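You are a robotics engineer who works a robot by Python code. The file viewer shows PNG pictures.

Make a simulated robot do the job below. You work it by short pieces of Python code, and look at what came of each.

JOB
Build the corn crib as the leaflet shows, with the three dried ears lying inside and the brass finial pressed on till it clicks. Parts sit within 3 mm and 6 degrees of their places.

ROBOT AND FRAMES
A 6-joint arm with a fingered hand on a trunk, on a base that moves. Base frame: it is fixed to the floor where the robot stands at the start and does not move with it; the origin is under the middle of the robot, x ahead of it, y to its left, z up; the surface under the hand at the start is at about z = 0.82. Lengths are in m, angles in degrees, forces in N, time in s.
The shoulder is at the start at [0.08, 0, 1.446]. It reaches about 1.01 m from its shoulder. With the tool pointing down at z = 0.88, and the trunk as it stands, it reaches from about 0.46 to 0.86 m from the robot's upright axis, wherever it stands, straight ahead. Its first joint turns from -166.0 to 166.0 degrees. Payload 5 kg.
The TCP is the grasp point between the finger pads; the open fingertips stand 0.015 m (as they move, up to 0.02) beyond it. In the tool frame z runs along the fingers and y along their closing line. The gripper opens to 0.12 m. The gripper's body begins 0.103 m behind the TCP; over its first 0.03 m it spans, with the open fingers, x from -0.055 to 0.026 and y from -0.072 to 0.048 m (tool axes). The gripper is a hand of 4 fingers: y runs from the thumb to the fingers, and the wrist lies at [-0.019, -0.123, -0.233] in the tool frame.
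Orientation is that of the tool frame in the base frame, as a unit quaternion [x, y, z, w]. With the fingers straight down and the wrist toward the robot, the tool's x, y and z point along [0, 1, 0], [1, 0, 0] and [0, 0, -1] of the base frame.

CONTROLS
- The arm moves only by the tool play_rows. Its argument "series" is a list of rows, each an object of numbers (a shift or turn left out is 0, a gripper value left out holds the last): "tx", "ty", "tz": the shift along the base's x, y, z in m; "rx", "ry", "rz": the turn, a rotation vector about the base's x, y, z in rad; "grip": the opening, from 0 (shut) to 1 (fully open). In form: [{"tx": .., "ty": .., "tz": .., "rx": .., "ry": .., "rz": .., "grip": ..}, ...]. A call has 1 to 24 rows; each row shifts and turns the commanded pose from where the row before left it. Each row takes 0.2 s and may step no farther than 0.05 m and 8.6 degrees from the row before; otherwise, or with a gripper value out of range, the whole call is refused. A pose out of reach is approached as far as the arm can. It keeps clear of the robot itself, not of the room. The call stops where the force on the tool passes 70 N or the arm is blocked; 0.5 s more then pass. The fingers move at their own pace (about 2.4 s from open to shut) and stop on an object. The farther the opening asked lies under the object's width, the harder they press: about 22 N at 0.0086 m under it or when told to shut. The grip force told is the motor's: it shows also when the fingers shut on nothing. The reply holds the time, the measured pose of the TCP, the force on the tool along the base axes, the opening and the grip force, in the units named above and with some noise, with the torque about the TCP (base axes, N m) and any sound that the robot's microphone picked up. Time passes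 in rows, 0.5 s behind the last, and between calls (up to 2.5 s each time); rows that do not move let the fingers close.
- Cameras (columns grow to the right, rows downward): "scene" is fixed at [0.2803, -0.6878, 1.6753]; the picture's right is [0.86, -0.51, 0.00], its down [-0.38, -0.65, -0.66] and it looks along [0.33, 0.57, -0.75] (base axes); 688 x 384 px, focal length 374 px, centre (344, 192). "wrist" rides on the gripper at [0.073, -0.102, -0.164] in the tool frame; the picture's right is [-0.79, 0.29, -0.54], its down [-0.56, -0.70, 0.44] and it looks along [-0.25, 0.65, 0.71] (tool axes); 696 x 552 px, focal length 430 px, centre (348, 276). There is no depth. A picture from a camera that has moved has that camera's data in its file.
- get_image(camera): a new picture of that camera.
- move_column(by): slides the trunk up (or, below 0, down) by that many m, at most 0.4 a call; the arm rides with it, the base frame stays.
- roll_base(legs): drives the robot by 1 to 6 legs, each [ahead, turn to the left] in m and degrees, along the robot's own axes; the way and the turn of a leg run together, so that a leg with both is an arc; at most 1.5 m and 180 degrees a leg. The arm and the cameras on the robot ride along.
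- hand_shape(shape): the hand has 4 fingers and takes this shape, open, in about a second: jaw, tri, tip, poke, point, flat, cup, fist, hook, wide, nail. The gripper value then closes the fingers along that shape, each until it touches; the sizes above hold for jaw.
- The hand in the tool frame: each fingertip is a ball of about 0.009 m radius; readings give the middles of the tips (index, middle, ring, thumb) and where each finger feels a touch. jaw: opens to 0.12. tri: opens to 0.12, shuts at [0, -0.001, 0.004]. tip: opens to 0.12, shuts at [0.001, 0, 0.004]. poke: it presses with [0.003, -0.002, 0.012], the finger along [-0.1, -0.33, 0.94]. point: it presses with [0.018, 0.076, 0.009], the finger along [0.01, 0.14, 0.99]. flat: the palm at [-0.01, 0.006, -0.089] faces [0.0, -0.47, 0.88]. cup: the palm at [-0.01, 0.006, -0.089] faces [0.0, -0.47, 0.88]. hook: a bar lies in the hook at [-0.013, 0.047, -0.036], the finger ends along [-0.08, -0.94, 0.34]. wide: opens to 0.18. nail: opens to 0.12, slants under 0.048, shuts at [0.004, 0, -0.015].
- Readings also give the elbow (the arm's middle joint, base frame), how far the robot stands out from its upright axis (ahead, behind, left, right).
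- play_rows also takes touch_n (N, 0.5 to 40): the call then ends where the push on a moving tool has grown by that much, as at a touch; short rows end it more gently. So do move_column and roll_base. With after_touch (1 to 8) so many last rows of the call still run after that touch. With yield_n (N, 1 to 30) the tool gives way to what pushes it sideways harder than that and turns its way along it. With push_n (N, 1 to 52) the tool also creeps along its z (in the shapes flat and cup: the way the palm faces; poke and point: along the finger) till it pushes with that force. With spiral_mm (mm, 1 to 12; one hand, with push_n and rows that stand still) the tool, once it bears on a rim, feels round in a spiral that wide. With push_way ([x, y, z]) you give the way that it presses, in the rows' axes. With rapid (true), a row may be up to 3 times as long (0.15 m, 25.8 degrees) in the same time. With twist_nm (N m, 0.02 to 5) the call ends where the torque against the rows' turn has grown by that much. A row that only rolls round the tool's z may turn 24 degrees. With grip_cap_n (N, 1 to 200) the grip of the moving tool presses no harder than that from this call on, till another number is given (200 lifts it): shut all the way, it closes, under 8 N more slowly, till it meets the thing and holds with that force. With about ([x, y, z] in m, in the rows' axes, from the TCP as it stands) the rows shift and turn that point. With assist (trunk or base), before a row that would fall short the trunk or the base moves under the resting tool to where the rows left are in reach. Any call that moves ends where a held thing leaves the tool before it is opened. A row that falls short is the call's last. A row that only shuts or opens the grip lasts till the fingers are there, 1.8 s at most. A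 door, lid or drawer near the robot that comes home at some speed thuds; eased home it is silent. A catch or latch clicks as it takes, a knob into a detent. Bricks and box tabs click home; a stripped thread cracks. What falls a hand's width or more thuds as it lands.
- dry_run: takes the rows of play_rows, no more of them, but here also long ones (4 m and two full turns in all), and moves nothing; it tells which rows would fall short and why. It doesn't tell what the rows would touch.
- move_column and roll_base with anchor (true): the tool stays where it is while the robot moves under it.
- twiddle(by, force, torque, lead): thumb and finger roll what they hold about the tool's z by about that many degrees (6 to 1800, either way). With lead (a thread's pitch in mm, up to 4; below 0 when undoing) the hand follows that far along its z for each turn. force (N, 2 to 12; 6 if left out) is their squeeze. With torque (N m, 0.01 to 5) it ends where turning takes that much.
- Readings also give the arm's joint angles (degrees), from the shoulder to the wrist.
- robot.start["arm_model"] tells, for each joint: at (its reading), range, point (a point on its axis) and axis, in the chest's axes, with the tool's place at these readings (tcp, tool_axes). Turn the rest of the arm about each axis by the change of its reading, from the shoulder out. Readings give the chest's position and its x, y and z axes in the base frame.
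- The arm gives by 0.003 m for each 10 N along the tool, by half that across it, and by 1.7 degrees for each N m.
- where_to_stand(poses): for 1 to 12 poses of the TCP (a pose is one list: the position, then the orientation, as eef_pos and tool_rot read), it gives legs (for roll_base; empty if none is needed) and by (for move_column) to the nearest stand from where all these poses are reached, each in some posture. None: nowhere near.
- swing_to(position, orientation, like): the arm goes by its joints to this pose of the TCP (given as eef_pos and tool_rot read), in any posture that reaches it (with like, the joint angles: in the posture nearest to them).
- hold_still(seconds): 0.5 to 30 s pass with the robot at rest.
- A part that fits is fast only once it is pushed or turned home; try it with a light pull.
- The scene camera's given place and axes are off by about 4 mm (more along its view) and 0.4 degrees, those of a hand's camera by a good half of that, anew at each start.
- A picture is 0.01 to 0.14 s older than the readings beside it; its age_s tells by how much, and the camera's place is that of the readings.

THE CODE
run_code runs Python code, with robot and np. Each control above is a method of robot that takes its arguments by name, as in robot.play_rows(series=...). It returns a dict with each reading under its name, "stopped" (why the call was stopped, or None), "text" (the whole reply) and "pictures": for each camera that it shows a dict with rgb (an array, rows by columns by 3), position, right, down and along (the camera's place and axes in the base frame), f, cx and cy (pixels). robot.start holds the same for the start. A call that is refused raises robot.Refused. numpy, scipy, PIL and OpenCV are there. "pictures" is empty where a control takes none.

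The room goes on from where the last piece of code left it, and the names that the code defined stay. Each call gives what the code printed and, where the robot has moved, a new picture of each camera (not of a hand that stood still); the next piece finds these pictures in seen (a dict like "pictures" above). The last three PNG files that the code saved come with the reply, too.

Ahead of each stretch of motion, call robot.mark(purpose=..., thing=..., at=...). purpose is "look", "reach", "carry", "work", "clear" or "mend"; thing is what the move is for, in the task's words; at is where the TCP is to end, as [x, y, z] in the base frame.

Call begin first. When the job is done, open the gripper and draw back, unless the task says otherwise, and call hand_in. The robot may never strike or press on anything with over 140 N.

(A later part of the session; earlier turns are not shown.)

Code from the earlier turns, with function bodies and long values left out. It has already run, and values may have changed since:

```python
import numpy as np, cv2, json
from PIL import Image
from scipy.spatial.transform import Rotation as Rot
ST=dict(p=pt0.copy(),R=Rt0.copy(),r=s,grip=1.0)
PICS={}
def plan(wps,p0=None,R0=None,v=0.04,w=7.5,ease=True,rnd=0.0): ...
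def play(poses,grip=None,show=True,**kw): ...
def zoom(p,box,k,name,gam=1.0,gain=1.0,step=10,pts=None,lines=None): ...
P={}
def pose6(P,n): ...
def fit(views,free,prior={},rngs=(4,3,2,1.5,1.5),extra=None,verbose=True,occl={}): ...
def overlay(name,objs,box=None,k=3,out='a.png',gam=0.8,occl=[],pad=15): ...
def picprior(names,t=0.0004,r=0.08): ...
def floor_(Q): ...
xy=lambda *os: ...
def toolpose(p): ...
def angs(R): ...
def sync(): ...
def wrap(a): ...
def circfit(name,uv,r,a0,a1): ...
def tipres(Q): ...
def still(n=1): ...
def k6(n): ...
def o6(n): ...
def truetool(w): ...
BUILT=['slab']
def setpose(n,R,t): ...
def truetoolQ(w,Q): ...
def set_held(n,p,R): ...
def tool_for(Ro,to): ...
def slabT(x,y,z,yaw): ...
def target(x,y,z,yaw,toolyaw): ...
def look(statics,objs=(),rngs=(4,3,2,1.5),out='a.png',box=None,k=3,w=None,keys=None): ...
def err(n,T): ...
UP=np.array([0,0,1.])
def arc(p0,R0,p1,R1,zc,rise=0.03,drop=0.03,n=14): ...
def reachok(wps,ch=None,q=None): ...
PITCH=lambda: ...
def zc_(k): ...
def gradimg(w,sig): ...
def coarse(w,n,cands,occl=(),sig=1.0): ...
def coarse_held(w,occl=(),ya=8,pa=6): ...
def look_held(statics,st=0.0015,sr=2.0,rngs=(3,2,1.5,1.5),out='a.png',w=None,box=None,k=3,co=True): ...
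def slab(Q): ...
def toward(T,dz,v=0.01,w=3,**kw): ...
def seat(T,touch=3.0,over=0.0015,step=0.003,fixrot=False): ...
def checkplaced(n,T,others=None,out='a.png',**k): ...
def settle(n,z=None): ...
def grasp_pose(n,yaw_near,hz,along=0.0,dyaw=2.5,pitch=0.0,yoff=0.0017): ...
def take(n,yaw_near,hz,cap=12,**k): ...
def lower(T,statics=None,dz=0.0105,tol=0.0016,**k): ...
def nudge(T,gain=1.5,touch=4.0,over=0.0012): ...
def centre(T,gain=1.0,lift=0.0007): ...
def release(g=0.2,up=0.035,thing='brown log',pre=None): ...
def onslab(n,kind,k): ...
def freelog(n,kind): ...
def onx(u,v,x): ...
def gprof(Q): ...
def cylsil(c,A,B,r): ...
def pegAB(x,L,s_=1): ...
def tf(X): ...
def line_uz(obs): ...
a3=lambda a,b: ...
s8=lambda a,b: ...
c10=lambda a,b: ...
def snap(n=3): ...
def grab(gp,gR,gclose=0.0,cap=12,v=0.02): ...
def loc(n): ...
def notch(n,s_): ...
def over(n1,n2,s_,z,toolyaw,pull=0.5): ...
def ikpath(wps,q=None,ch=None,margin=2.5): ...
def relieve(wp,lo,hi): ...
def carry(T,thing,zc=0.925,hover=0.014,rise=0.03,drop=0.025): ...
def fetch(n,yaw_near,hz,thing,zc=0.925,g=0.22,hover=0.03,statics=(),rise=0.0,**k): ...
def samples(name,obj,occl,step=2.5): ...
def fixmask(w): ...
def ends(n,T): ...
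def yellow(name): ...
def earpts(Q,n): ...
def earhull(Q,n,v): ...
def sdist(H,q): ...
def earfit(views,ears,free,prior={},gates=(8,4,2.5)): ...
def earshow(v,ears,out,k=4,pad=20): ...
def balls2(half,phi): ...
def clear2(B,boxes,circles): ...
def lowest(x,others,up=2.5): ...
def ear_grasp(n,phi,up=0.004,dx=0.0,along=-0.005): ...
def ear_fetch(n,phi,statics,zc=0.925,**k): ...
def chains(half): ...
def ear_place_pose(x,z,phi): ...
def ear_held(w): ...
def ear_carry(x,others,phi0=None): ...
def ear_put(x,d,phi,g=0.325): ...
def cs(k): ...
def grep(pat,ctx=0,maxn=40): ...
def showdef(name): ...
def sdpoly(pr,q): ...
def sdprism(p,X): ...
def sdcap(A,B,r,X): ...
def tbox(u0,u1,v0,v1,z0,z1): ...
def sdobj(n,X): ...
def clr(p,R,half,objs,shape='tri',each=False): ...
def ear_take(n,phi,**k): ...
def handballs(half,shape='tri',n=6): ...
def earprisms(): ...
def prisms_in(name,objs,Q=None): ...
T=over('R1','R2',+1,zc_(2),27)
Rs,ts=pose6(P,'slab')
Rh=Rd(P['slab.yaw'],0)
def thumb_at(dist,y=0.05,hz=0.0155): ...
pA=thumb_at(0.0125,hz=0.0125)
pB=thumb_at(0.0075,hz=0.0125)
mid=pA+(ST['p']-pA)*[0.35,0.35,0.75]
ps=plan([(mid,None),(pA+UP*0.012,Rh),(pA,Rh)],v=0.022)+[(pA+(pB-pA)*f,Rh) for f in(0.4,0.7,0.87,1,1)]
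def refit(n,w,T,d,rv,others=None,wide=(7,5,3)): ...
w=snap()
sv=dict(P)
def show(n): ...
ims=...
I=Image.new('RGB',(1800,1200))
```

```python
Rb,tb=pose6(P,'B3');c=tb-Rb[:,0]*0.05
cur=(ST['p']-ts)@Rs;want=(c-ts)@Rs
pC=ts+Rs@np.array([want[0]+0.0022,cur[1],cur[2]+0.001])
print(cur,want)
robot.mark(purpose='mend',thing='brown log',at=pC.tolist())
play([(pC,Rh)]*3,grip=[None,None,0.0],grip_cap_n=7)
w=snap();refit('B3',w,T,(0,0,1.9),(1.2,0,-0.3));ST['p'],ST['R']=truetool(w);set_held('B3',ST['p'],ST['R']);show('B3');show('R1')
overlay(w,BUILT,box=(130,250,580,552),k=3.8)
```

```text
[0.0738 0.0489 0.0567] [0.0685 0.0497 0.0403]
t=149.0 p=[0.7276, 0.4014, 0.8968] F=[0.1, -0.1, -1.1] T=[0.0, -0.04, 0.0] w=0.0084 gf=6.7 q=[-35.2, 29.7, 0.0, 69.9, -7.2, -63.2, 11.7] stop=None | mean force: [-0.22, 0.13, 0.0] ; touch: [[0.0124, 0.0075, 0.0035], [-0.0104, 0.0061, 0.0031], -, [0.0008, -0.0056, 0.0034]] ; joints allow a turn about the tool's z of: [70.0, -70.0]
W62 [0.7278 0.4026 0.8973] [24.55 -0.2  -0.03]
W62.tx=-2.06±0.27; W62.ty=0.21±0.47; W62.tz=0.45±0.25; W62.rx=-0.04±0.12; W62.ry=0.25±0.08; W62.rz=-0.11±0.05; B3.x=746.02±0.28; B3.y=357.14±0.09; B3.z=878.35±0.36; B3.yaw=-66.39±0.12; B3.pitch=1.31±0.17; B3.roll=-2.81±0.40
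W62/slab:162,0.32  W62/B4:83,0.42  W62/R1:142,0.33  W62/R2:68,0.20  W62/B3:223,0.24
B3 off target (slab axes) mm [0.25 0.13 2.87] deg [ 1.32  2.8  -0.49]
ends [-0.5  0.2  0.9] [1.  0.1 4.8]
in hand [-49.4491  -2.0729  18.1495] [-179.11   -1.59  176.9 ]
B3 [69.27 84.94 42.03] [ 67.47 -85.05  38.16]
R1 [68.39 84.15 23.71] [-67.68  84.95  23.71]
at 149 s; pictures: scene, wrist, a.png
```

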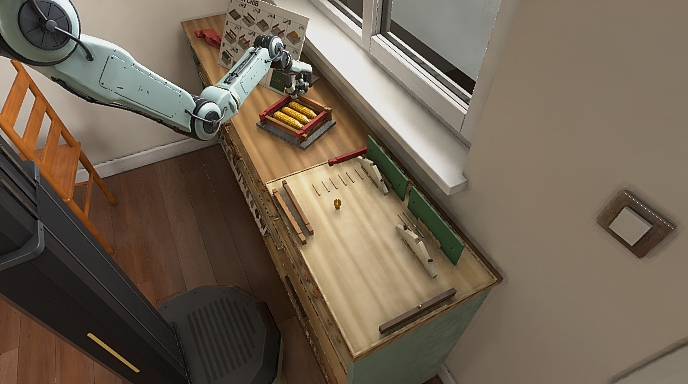

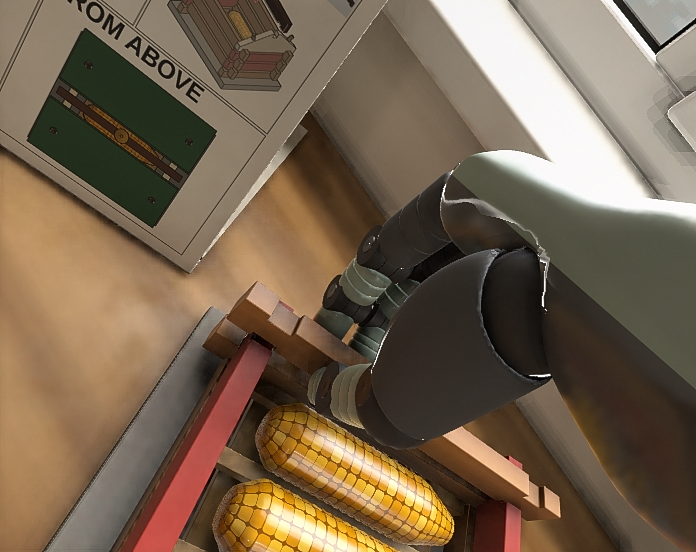

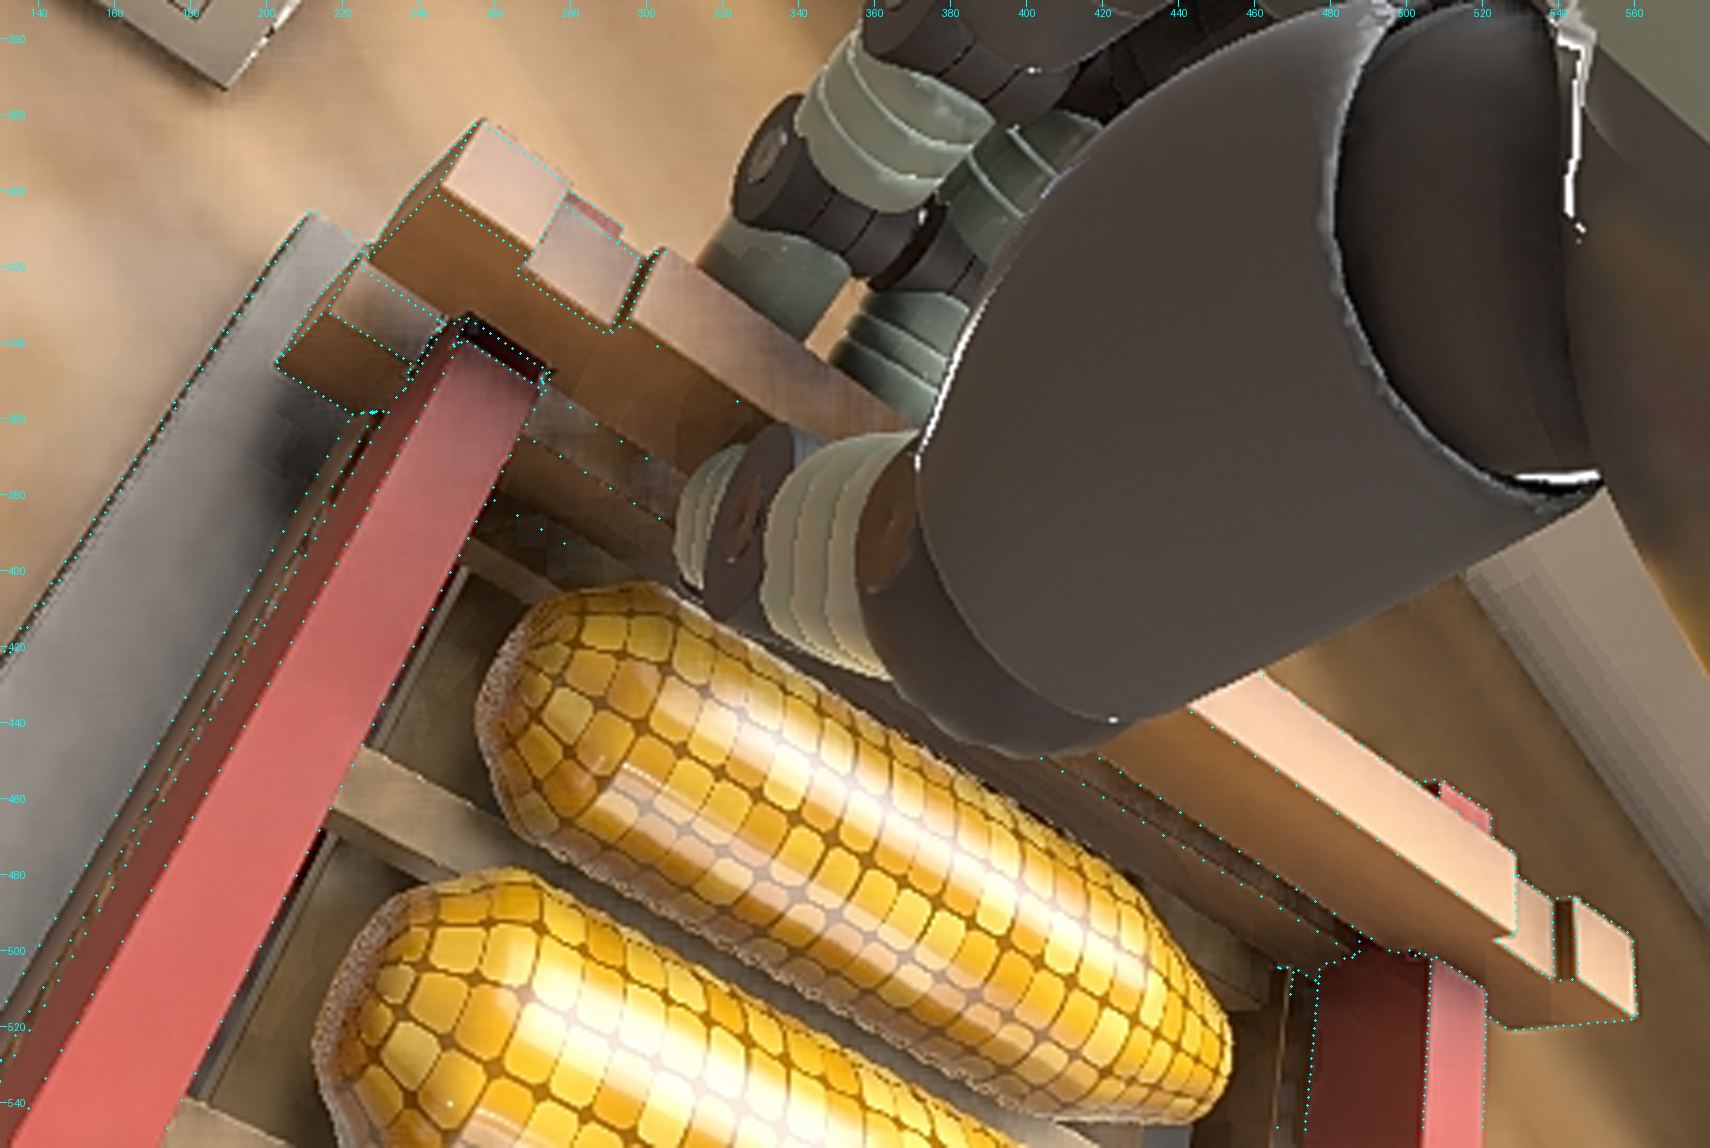

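```python
fit({w:BUILT},k6(w)+o6('B3'),{**picprior([w],0.0012,0.2),'B3.roll':(-3,4.0)},rngs=(3,2,1.5,1.5));ends('B3',T);ST['p'],ST['R']=truetool(w);set_held('B3',ST['p'],ST['R'])
Rb,tb=pose6(P,'B3');g=tb-Rb[:,0]*0.05+Rb[:,2]*0.014;gx=((g-ts)@Rs)[0];dy=0.0842-notch('B3',1)[1]
d=Rs@np.array([0.0679-gx,dy-0.0002,0]);print(gx,dy)
p1=ST['p']+d;R1_=ST['R']
piv=tb+Rb[:,0]*0.085
ps=[(p1,R1_)]*2
for f in(0.3,0.6,0.9,1.2):
    Rr=Rot.from_rotvec(Rs[:,0]*np.radians(-1.3*f)).as_matrix();ps.append((piv+Rr@(p1-piv),Rr@R1_))
robot.mark(purpose='mend',thing='brown log',at=ps[-1][0].tolist())
play(ps,touch_n=4)
w=snap();refit('B3',w,T,(0,-0.5,1),(0.6,0,-0.2));ST['p'],ST['R']=truetool(w);set_held('B3',ST['p'],ST['R']);show('B3');show('R1')
overlay(w,BUILT,box=(130,250,580,552),k=3.8)
```

```text
W62.tx=-2.04±0.27; W62.ty=0.14±0.47; W62.tz=0.48±0.25; W62.rx=-0.05±0.12; W62.ry=0.24±0.08; W62.rz=-0.12±0.05; B3.x=746.44±0.24; B3.y=357.21±0.09; B3.z=878.22±0.33; B3.yaw=-66.75±0.10; B3.pitch=1.34±0.16; B3.roll=-3.49±0.32
W62/slab:162,0.31  W62/B4:83,0.43  W62/R1:142,0.33  W62/R2:69,0.20  W62/B3:254,0.19
ends [-0.6  0.1  0.8] [ 2.  -0.   4.7]
in hand [-49.5686  -1.6786  18.2786] [-178.74   -1.63  176.24]
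0.07048163380090455 -0.0006206426138286453
t=150.4 p=[0.7251, 0.4014, 0.8934] F=[0.4, 0.0, 1.1] T=[-0.02, 0.03, 0.0] w=0.008 gf=7.1 q=[-35.7, 29.4, 0.0, 69.9, -8.6, -62.9, 12.0] stop=None | touch: [[0.0118, 0.006, 0.0041], [-0.011, 0.0058, 0.0037], -, [-0.0002, -0.0061, 0.0045]] ; joints allow a turn about the tool's z of: [70.0, -70.0]
W63 [0.725  0.4026 0.8938] [24.71 -0.38 -1.3 ]
W63.tx=-0.26±0.28; W63.ty=-0.10±0.47; W63.tz=0.98±0.24; W63.rx=-0.13±0.12; W63.ry=0.12±0.08; W63.rz=0.12±0.05; B3.x=745.56±0.26; B3.y=356.32±0.09; B3.z=875.66±0.35; B3.yaw=-65.95±0.11; B3.pitch=-0.12±0.17; B3.roll=-3.40±0.33
W63/slab:160,0.28  W63/B4:81,0.36  W63/R1:140,0.38  W63/R2:76,0.21  W63/B3:238,0.21
B3 off target (slab axes) mm [-0.51 -0.43  0.18] deg [-0.11  3.4  -0.09]
ends [-0.6 -0.4  0.4] [-0.4 -0.4 -0. ]
in hand [-49.7627  -0.9555  18.5724] [-179.55   -1.22  176.2 ]
B3 [67.87 84.41 37.22] [ 67.36 -85.63  37.58]
R1 [68.39 84.15 23.71] [-67.68  84.95  23.71]
at 150 s; pictures: scene, wrist, a.png
```

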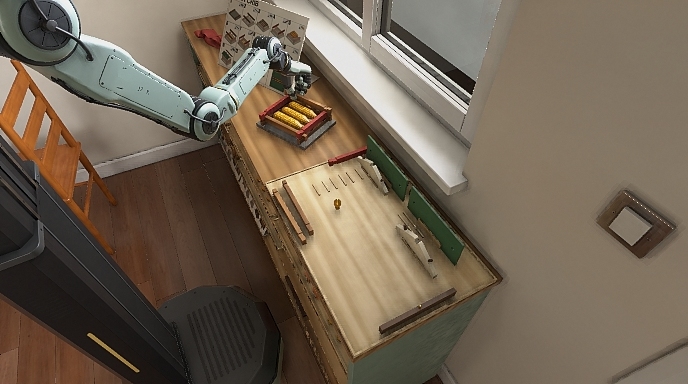

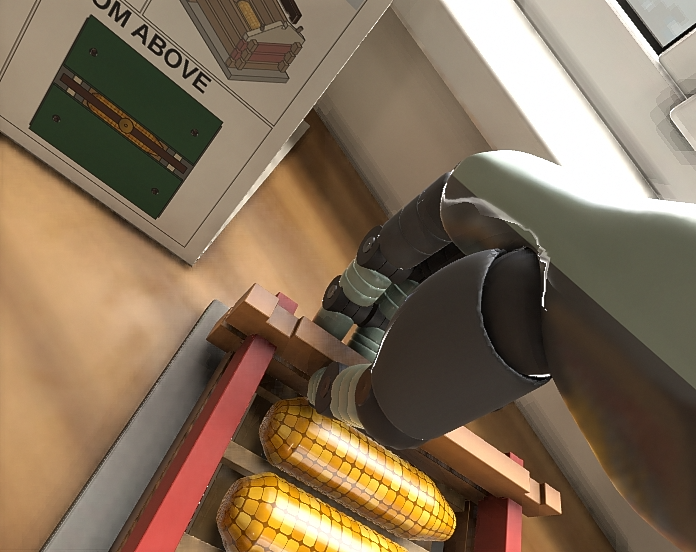

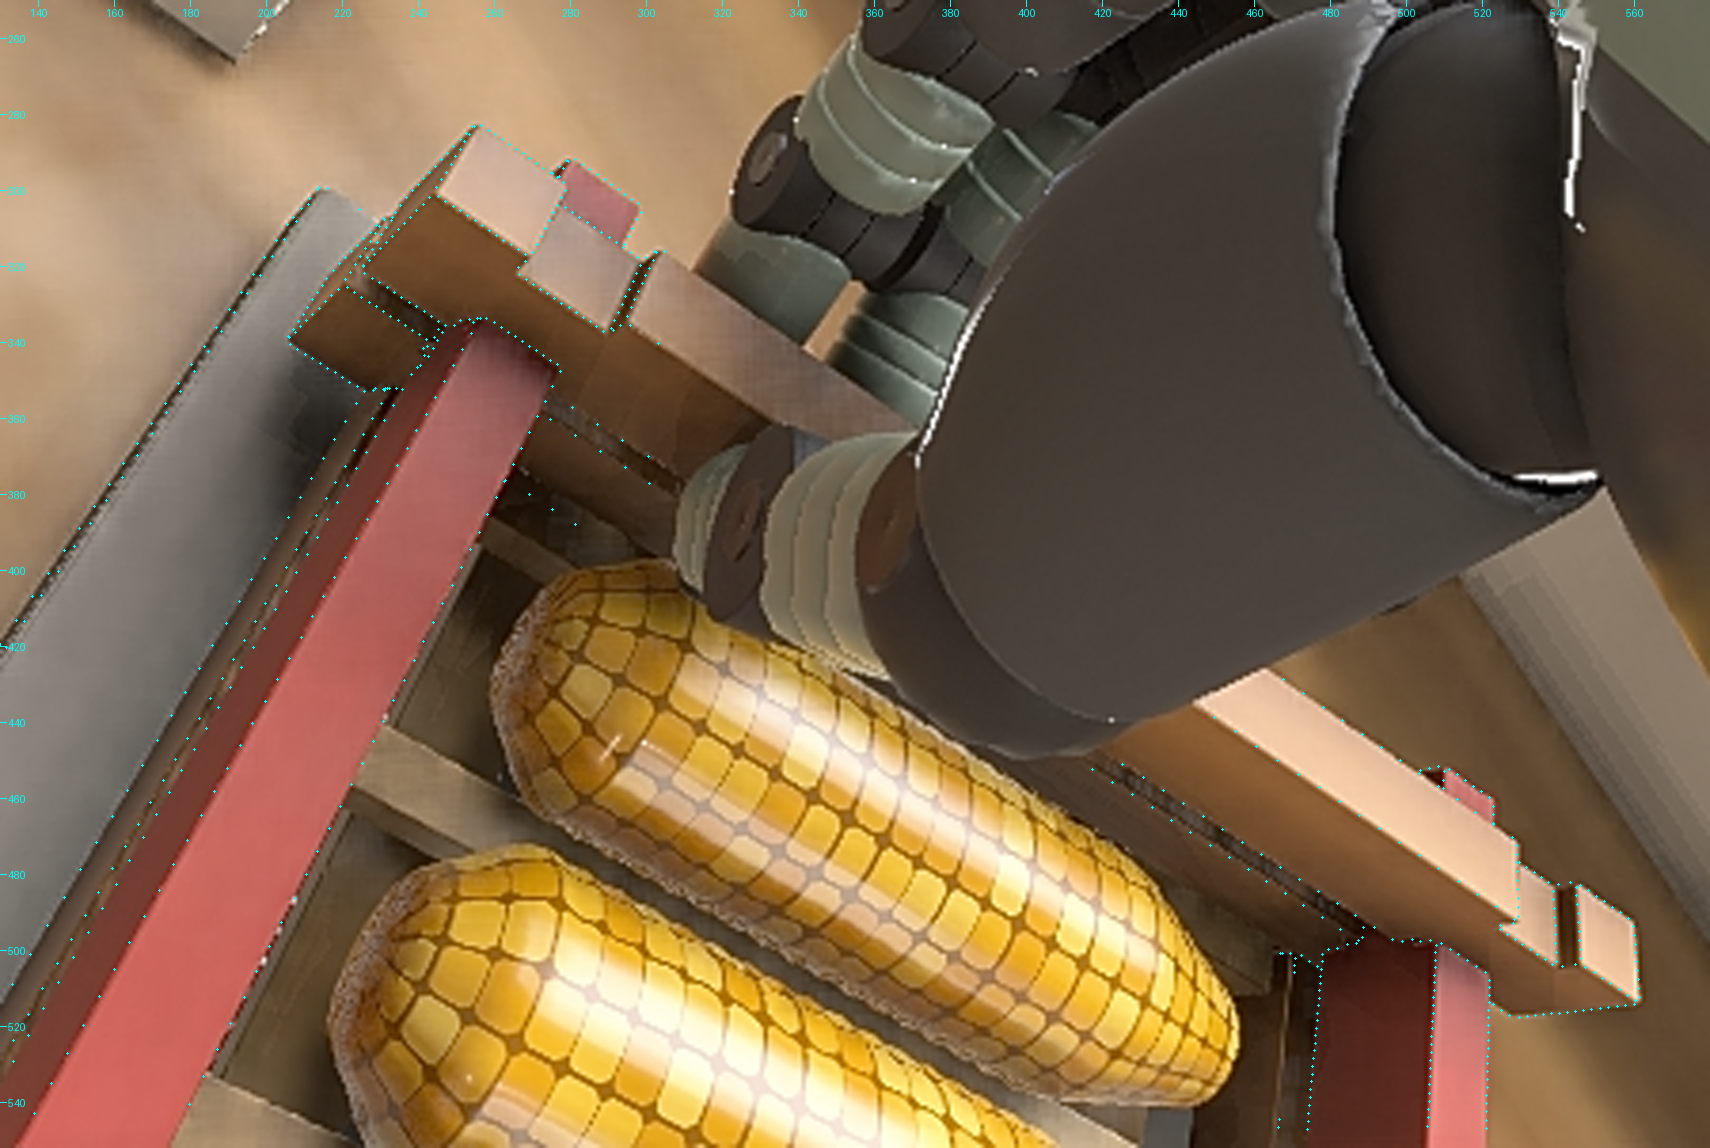

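```python
release(g=0.16,up=0.035,thing='brown log')
w=snap();refit('B3',w,T,(-0.4,-0.4,0),(0,0,0));ST['p'],ST['R']=truetool(w)
settle('B3',P['slab.z']+zc_(2))
fit({w:BUILT},k6(w)+xy('B3','R1','R2'),{**picprior([w],0.0012,0.2),**{k:(P[k],0.0004 if k[-1]!='w' else 0.2) for k in xy('R1','R2')}},rngs=(2,1.5,1.5))
for n in('B3','R1','R2'): show(n)
overlay(w,BUILT,box=(100,250,580,552),k=3.6)
```

```text
t=152.7 p=[0.727, 0.3988, 0.9293] F=[0.3, 0.0, -0.3] T=[0.0, -0.01, -0.03] w=0.0192 gf=0.0 q=[-35.6, 30.2, 0.0, 74.6, -8.3, -68.7, 11.0] stop=None | joints allow a turn about the tool's z of: [70.0, -80.0]
W64 [0.7264 0.3999 0.9293] [24.54 -0.05 -1.45]
W64.tx=-1.73±0.34; W64.ty=-0.44±0.52; W64.tz=1.14±0.29; W64.rx=-0.12±0.12; W64.ry=0.09±0.08; W64.rz=-0.01±0.05; B3.x=745.57±0.29; B3.y=356.62±0.11; B3.z=875.39±0.46; B3.yaw=-65.96±0.12; B3.pitch=-0.13±0.22; B3.roll=-0.73±0.33
W64/slab:169,0.29  W64/B4:74,0.31  W64/R1:140,0.28  W64/R2:76,0.20  W64/B3:224,0.20
B3 off target (slab axes) mm [-0.38 -0.17 -0.09] deg [-0.13  0.73 -0.09]
ends [-0.5 -0.2  0.1] [-0.2 -0.2 -0.3]
W64.tx=-1.54±0.44; W64.ty=-0.00±0.51; W64.tz=0.86±0.31; W64.rx=-0.03±0.11; W64.ry=0.07±0.09; W64.rz=0.04±0.06; B3.x=745.61±0.11; B3.y=356.57±0.11; B3.yaw=-65.91±0.06; R1.x=648.95±0.17; R1.y=406.14±0.11; R1.yaw=23.99±0.08; R2.x=718.20±0.20; R2.y=251.58±0.20; R2.yaw=-155.87±0.17
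W64/slab:169,0.31  W64/B4:73,0.31  W64/R1:139,0.23  W64/R2:75,0.19  W64/B3:223,0.26
B3 [67.96 84.61 37.22] [ 67.57 -85.44  37.22]
R1 [67.99 84.17 23.71] [-68.09  84.73  23.71]
R2 [ 67.73 -85.02  23.71] [-68.35 -84.8   23.71]
at 153 s; pictures: scene, wrist, a.png
```

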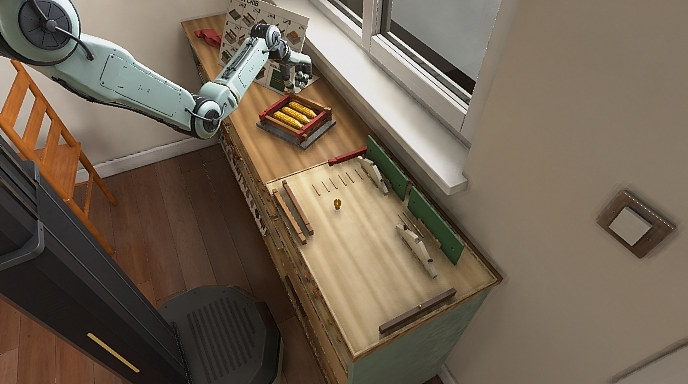

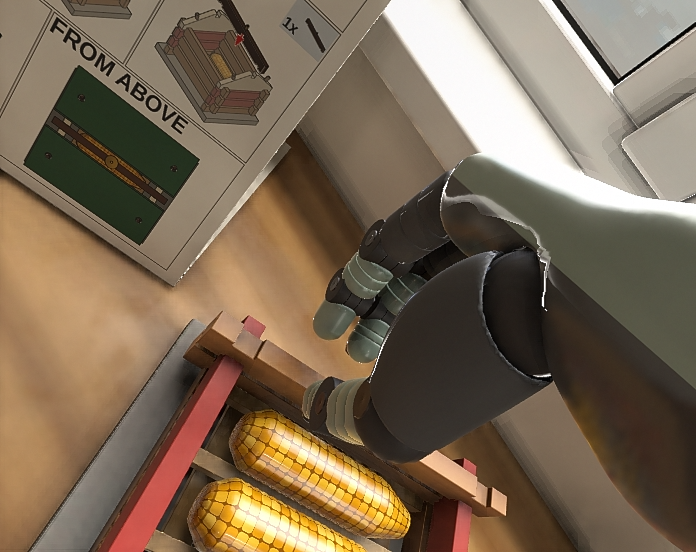

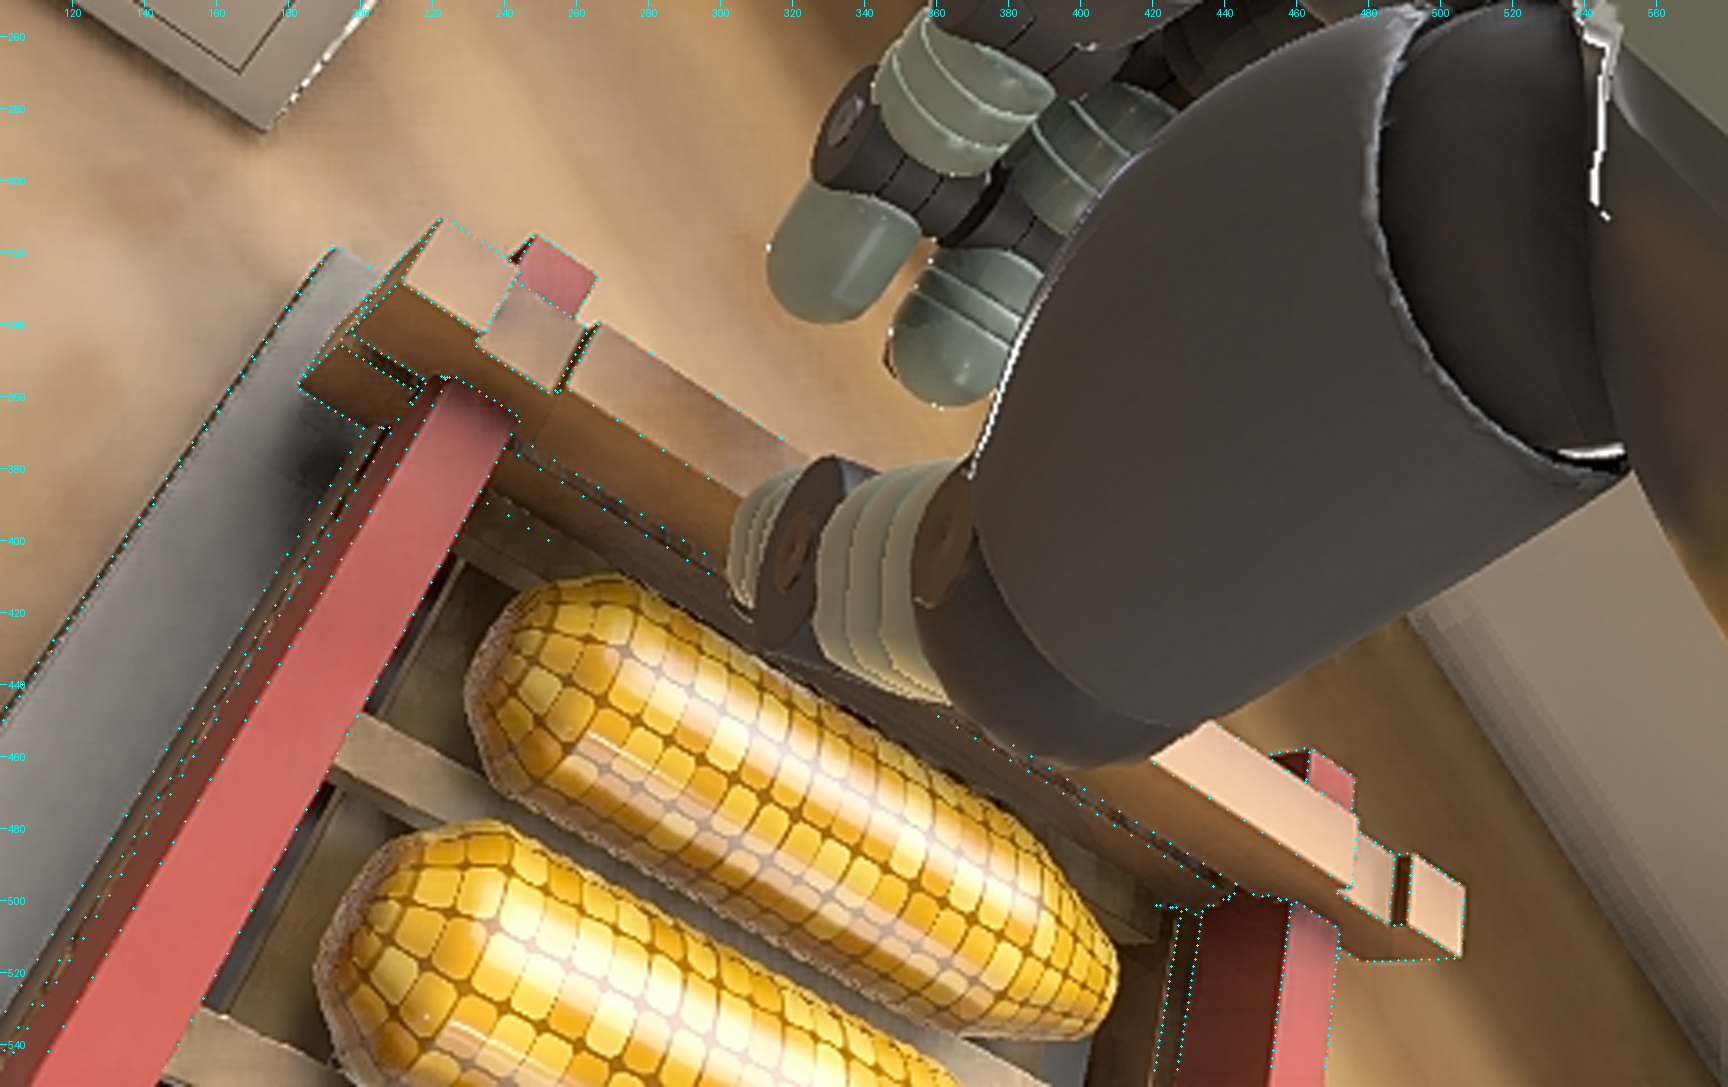

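```python
for pit in(0,4,8):
    for yo in(0.0,-0.001,-0.002,-0.003):
        gp,gR=grasp_pose('B2',0,0.019,dyaw=1.5,yoff=-yo,pitch=pit)
        print(pit,-yo,clr(gp,gR,19.2,['B1','B2','floor'],each=True))
```

```text
0 -0.0 {'B1': -3.9, 'B2': 2.3, 'floor': 2.7}
0 0.001 {'B1': -2.9, 'B2': 3.3, 'floor': 2.7}
0 0.002 {'B1': -2.1, 'B2': 2.6, 'floor': 2.7}
0 0.003 {'B1': -1.3, 'B2': 1.6, 'floor': 2.7}
4 -0.0 {'B1': -2.7, 'B2': 2.2, 'floor': 2.5}
4 0.001 {'B1': -1.8, 'B2': 3.2, 'floor': 2.5}
4 0.002 {'B1': -0.9, 'B2': 2.8, 'floor': 2.4}
4 0.003 {'B1': -0.0, 'B2': 1.8, 'floor': 2.3}
8 -0.0 {'B1': -1.2, 'B2': 1.9, 'floor': 1.3}
8 0.001 {'B1': -0.5, 'B2': 2.9, 'floor': 1.2}
8 0.002 {'B1': 0.3, 'B2': 2.8, 'floor': 1.0}
8 0.003 {'B1': 1.1, 'B2': 1.8, 'floor': 0.9}
at 153 s; pictures: none, as the robot has not moved
```

```python
for hz in(0.019,0.0205):
  for pit in(0,3,5):
    for yo in(0.003,0.004):
        gp,gR=grasp_pose('B2',0,hz,dyaw=0.5,yoff=yo,pitch=pit)
        print(hz,pit,yo,clr(gp,gR,18.6,['B1','B2','floor'],each=True))
KB=dict(dyaw=0.5,yoff=0.003,pitch=4)
gp,gR=grasp_pose('B2',0,0.020,**KB)
print(reachok([(gp+UP*0.03,gR),(gp,gR)]))
w=fetch('B2',0,0.020,'brown log',statics=['B1','R3','G1'],g=0.16,zc=0.93,**KB);print(ST['r']['fingertips'])
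```

```text
0.019 0 0.003 {'B1': -0.9, 'B2': 1.0, 'floor': 2.6}
0.019 0 0.004 {'B1': -0.1, 'B2': 0.0, 'floor': 2.6}
0.019 3 0.003 {'B1': 0.3, 'B2': 1.2, 'floor': 2.7}
0.019 3 0.004 {'B1': 1.1, 'B2': 0.2, 'floor': 2.6}
0.019 5 0.003 {'B1': 0.8, 'B2': 1.2, 'floor': 2.0}
0.019 5 0.004 {'B1': 1.7, 'B2': 0.2, 'floor': 1.9}
0.0205 0 0.003 {'B1': -0.0, 'B2': 1.0, 'floor': 4.1}
0.0205 0 0.004 {'B1': 0.8, 'B2': 0.0, 'floor': 4.1}
0.0205 3 0.003 {'B1': 0.8, 'B2': 1.2, 'floor': 4.2}
0.0205 3 0.004 {'B1': 1.7, 'B2': 0.2, 'floor': 4.1}
0.0205 5 0.003 {'B1': 1.3, 'B2': 1.2, 'floor': 3.5}
0.0205 5 0.004 {'B1': 2.2, 'B2': 0.2, 'floor': 3.4}
ik err 0.0 qmin [ 10. -16. 120.   4. -77.  -7.] qmax [ 10. -15. 125.   4. -71.  -7.] end [ 10. -16. 120.   4. -71.  -7.]
True
ik err 0.0 qmin [-36. -16.  76.  -9. -86.  -7.] qmax [ 10.  30. 130.   4. -69.  12.] end [ 10. -16. 120.   4. -71.  -7.]
t=156.0 p=[0.5181, -0.0309, 0.8757] F=[0.6, 0.7, 0.0] T=[0.02, 0.01, 0.01] w=0.0192 gf=0.1 q=[10.1, -15.3, 0.0, 124.5, 4.5, -76.7, -7.4] stop=None | joints allow a turn about the tool's z of: [80.0, -80.0]
W65 [ 0.5179 -0.03    0.8761] [-2.47  4.1   0.24]
W65.tx=-1.02±0.24; W65.ty=-0.56±0.11; W65.tz=-0.88±0.08; W65.rx=0.06±0.02; W65.ry=0.17±0.05; W65.rz=0.01±0.03; B2.x=514.87±0.06; B2.y=-29.91±0.08; B2.yaw=-93.27±0.04
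W65/B1:298,0.28  W65/R3:189,0.17  W65/G1:212,0.17  W65/B2:236,0.36
[[0.0109, 0.0176, 0.0045], [-0.0111, 0.0185, 0.0055], [-0.0334, -0.0081, -0.0659], [0.0, -0.0202, 0.0044]]
at 156 s; pictures: scene, wrist, a.png
```

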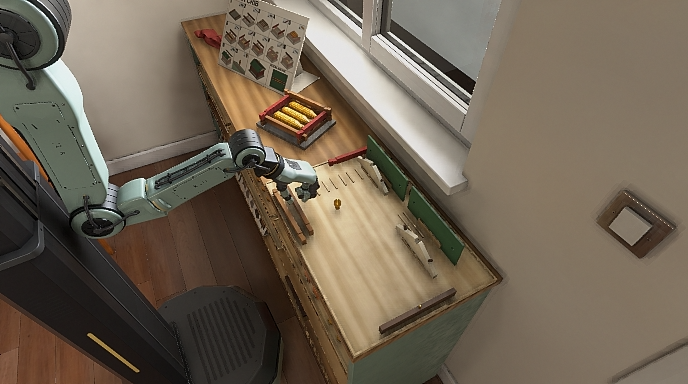

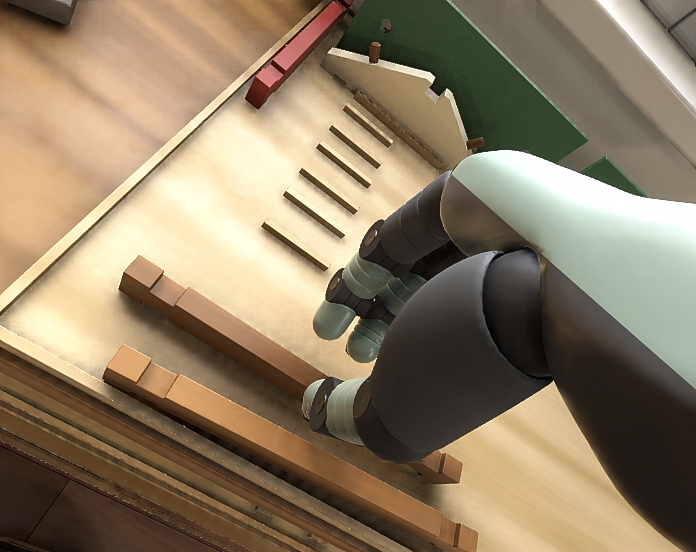

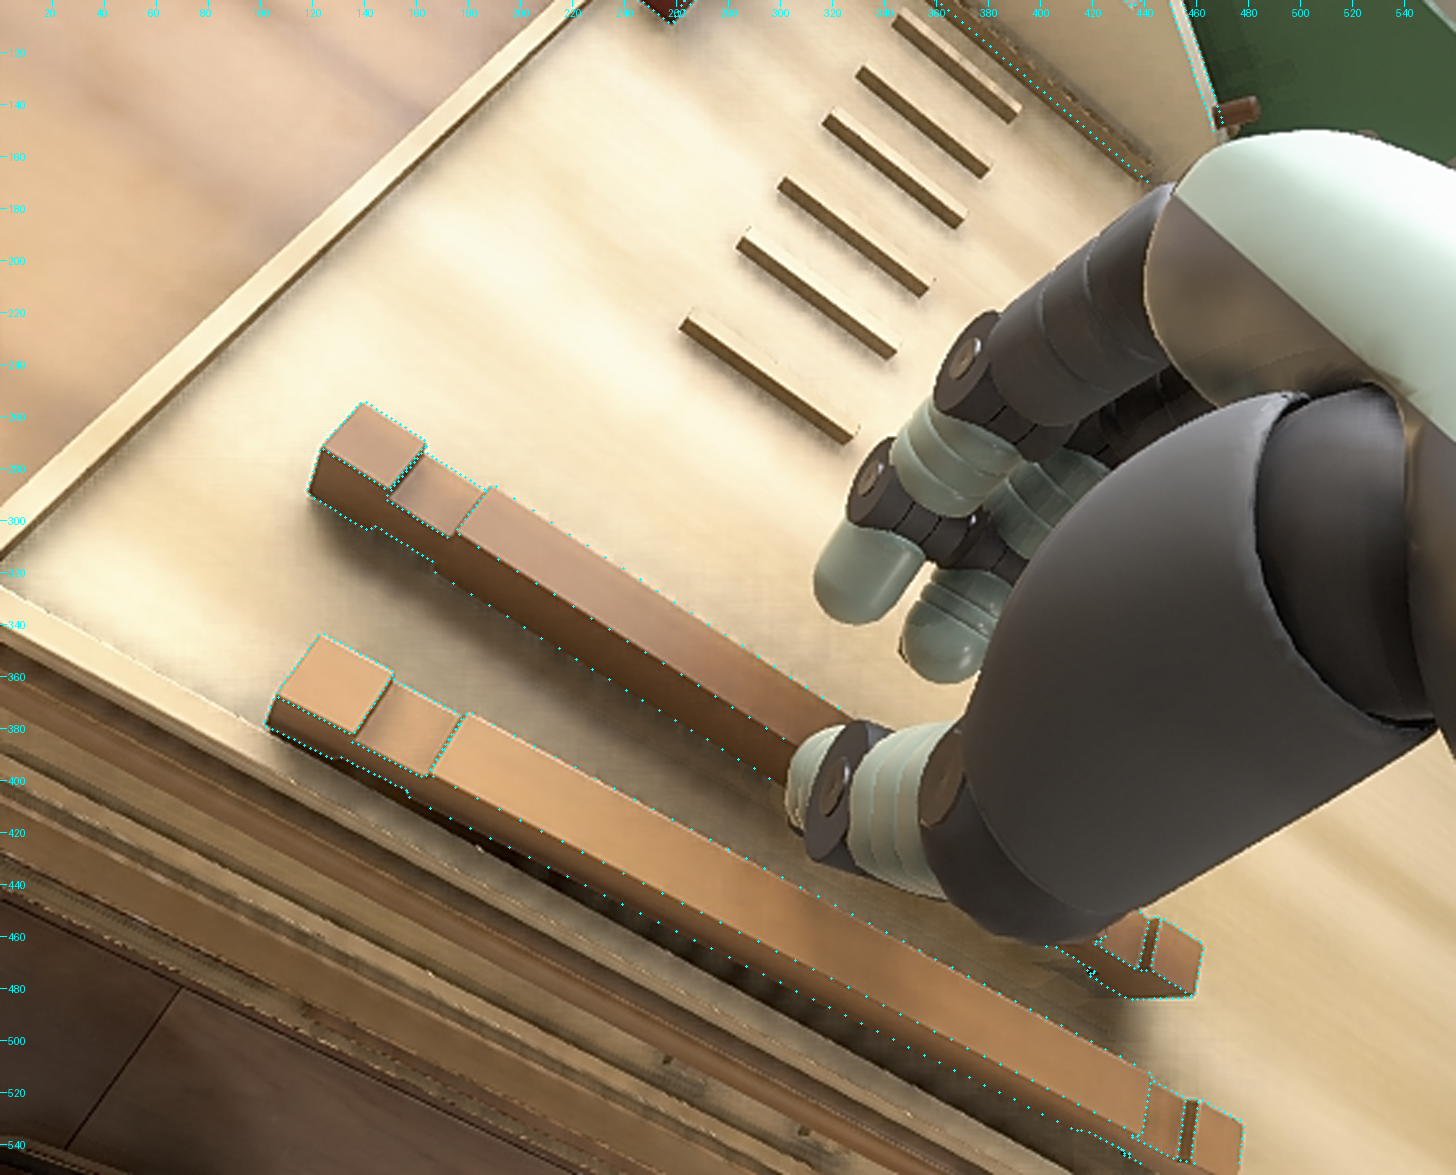

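```python
take('B2',0,0.020,**KB);w=look_held(['B1','R3','G1'],box=(0,100,560,552),k=2.4)
```

```text
t=157.9 p=[0.519, -0.0293, 0.8498] F=[0.2, -0.1, 0.1] T=[-0.03, -0.01, 0.0] w=0.0073 gf=12.1 q=[9.8, -16.1, 0.0, 120.4, 4.1, -71.6, -6.9] stop=None | mean force: [-0.05, -0.04, 0.08] ; touch: [[0.0124, 0.0048, 0.0048], [-0.0108, 0.003, 0.0049], -, [-0.0008, -0.0072, 0.0039]] ; joints allow a turn about the tool's z of: [90.0, -90.0]
W66 [ 0.5191 -0.0285  0.8495] [-2.98  4.09  0.26]
in hand [-1.755  -2.6016 21.3786] [-179.71    0.24 -175.91]
W67 [ 0.5191 -0.0285  0.8495] [-2.98  4.09  0.26]
coarse (np.float64(2.0), np.float64(-1.0), 0.001, 0.002) 5.3
in hand [-0.9572 -0.6715 21.3454] [-177.71    1.24 -175.91]
W67.tx=-1.07±0.19; W67.ty=1.33±0.10; W67.tz=-0.18±0.09; W67.rx=0.08±0.02; W67.ry=0.21±0.04; W67.rz=-0.03±0.02; B2.x=514.63±0.14; B2.y=-29.58±0.07; B2.z=828.11±0.26; B2.yaw=-94.32±0.10; B2.pitch=-0.72±0.20; B2.roll=-6.94±0.29
W67/B1:309,0.27  W67/R3:135,0.17  W67/G1:237,0.18  W67/B2:262,0.24
in hand [-1.0564 -2.0133 21.0906] [-178.64    0.75  176.98]
at 158 s; pictures: scene, wrist, a.png
```

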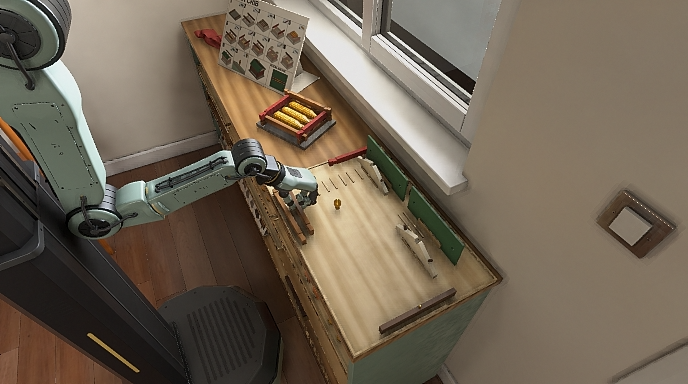

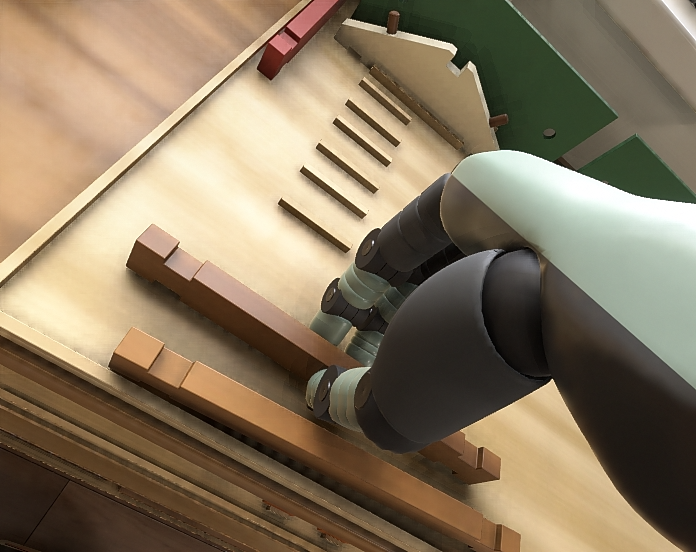

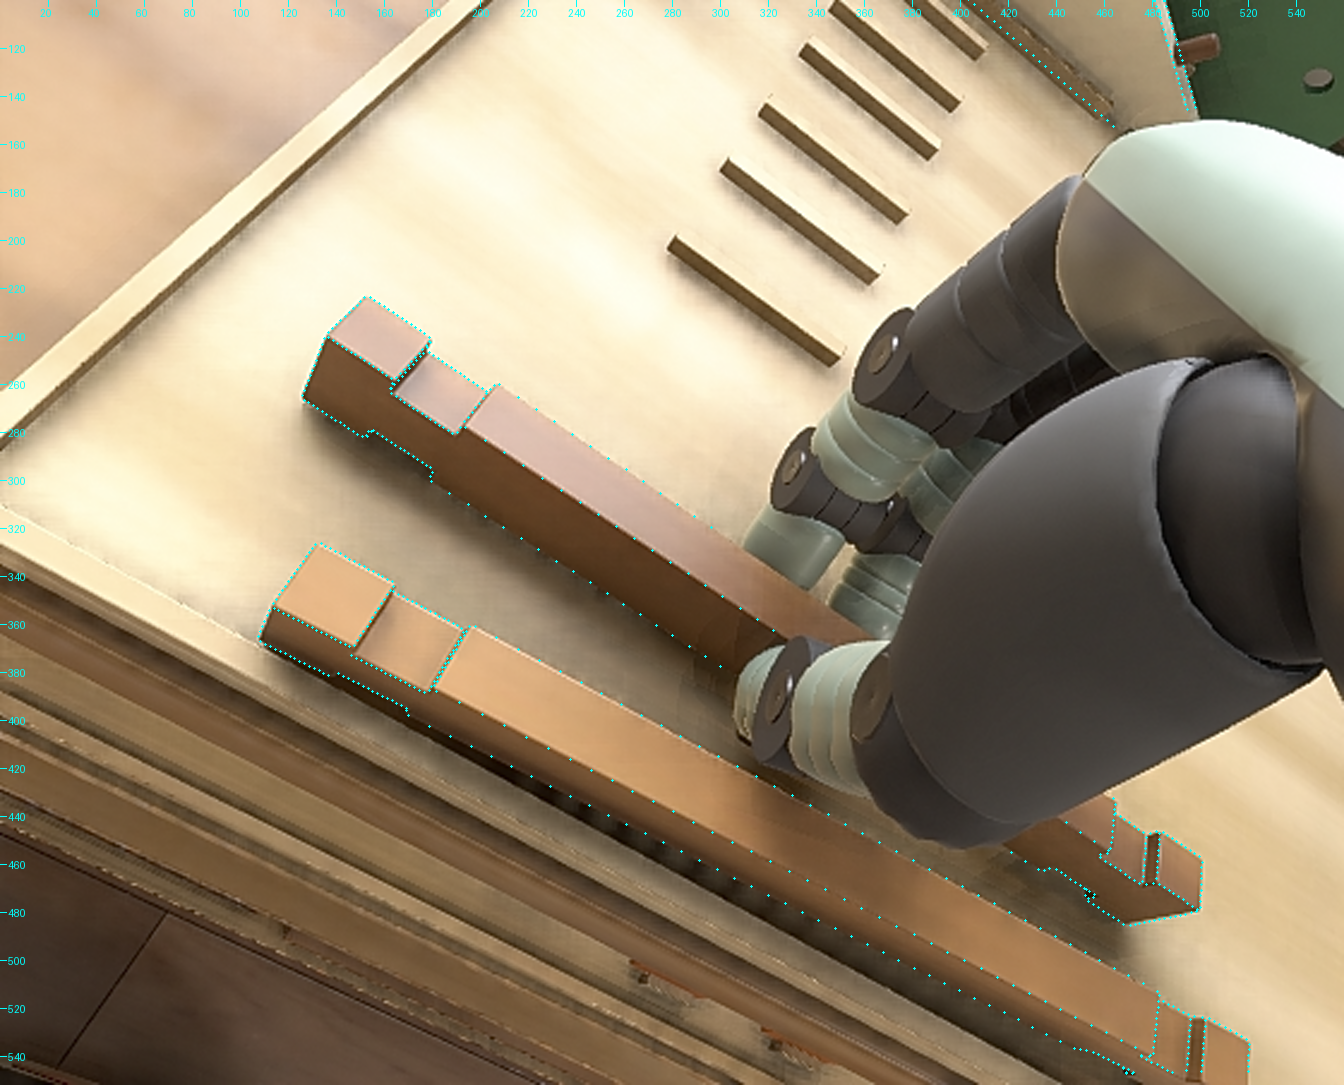

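```python
T=over('R1','R2',-1,zc_(2),27,pull=0.0)
tp,tR=tool_for(*T);print(clr(tp,tR,14,['E3','B5','R1','R2'],each=True),clr(tp,tR,20,['E3','B5'],each=True))
if carry(T,'brown log',zc=0.93): w=look_held(BUILT);err('B2',T)
```

```text
notches [-68.0856  84.7262] [-68.3454 -84.801 ] -> [-68.2155  -0.0374] -0.09
{'E3': 8.3, 'B5': 11.0, 'R1': 57.1, 'R2': 53.6} {'E3': 6.0, 'B5': 13.7}
ik err 0.0 qmin [-32. -15. 102.  -4. -85.  -6.] qmax [  9.   9. 131.   4. -69.   7.] end [-32.   7. 102.  -4. -69.   7.]
t=160.8 p=[0.6242, 0.3033, 0.9119] F=[0.6, 0.3, 0.1] T=[0.0, 0.01, 0.03] w=0.0055 gf=11.6 q=[-32.1, 7.8, 0.0, 104.0, -4.3, -72.0, 6.7] stop=None | touch: [[0.0114, 0.0055, 0.0039], [-0.0106, 0.0048, 0.0046], -, [-0.0003, -0.0072, 0.004]] ; joints allow a turn about the tool's z of: [100.0, -130.0]
W68 [0.6239 0.3037 0.9121] [25.19 -3.09  0.3 ]
coarse (np.float64(0.0), np.float64(2.0), -0.001, 0) 8.91
in hand [-1.4767 -2.0133 21.1173] [-178.64   -1.25  176.93]
W68.tx=-0.47±0.28; W68.ty=1.26±0.17; W68.tz=-0.64±0.08; W68.rx=0.07±0.03; W68.ry=0.01±0.06; W68.rz=-0.07±0.02; B2.x=623.03±0.15; B2.y=301.67±0.10; B2.z=890.70±0.26; B2.yaw=-66.32±0.13; B2.pitch=1.20±0.19; B2.roll=0.08±0.25
W68/slab:215,0.40  W68/B4:43,0.27  W68/B5:172,0.44  W68/R1:205,0.27  W68/R2:74,0.30  W68/B3:118,0.16  W68/B2:265,0.18
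in hand [-1.4373 -1.6512 21.0233] [-178.33   -0.85  176.95]
B2 off target (slab axes) mm [ 1.67 -0.15 15.22] deg [ 1.2  -0.08 -0.46]
at 161 s; pictures: scene, wrist, a.png
```

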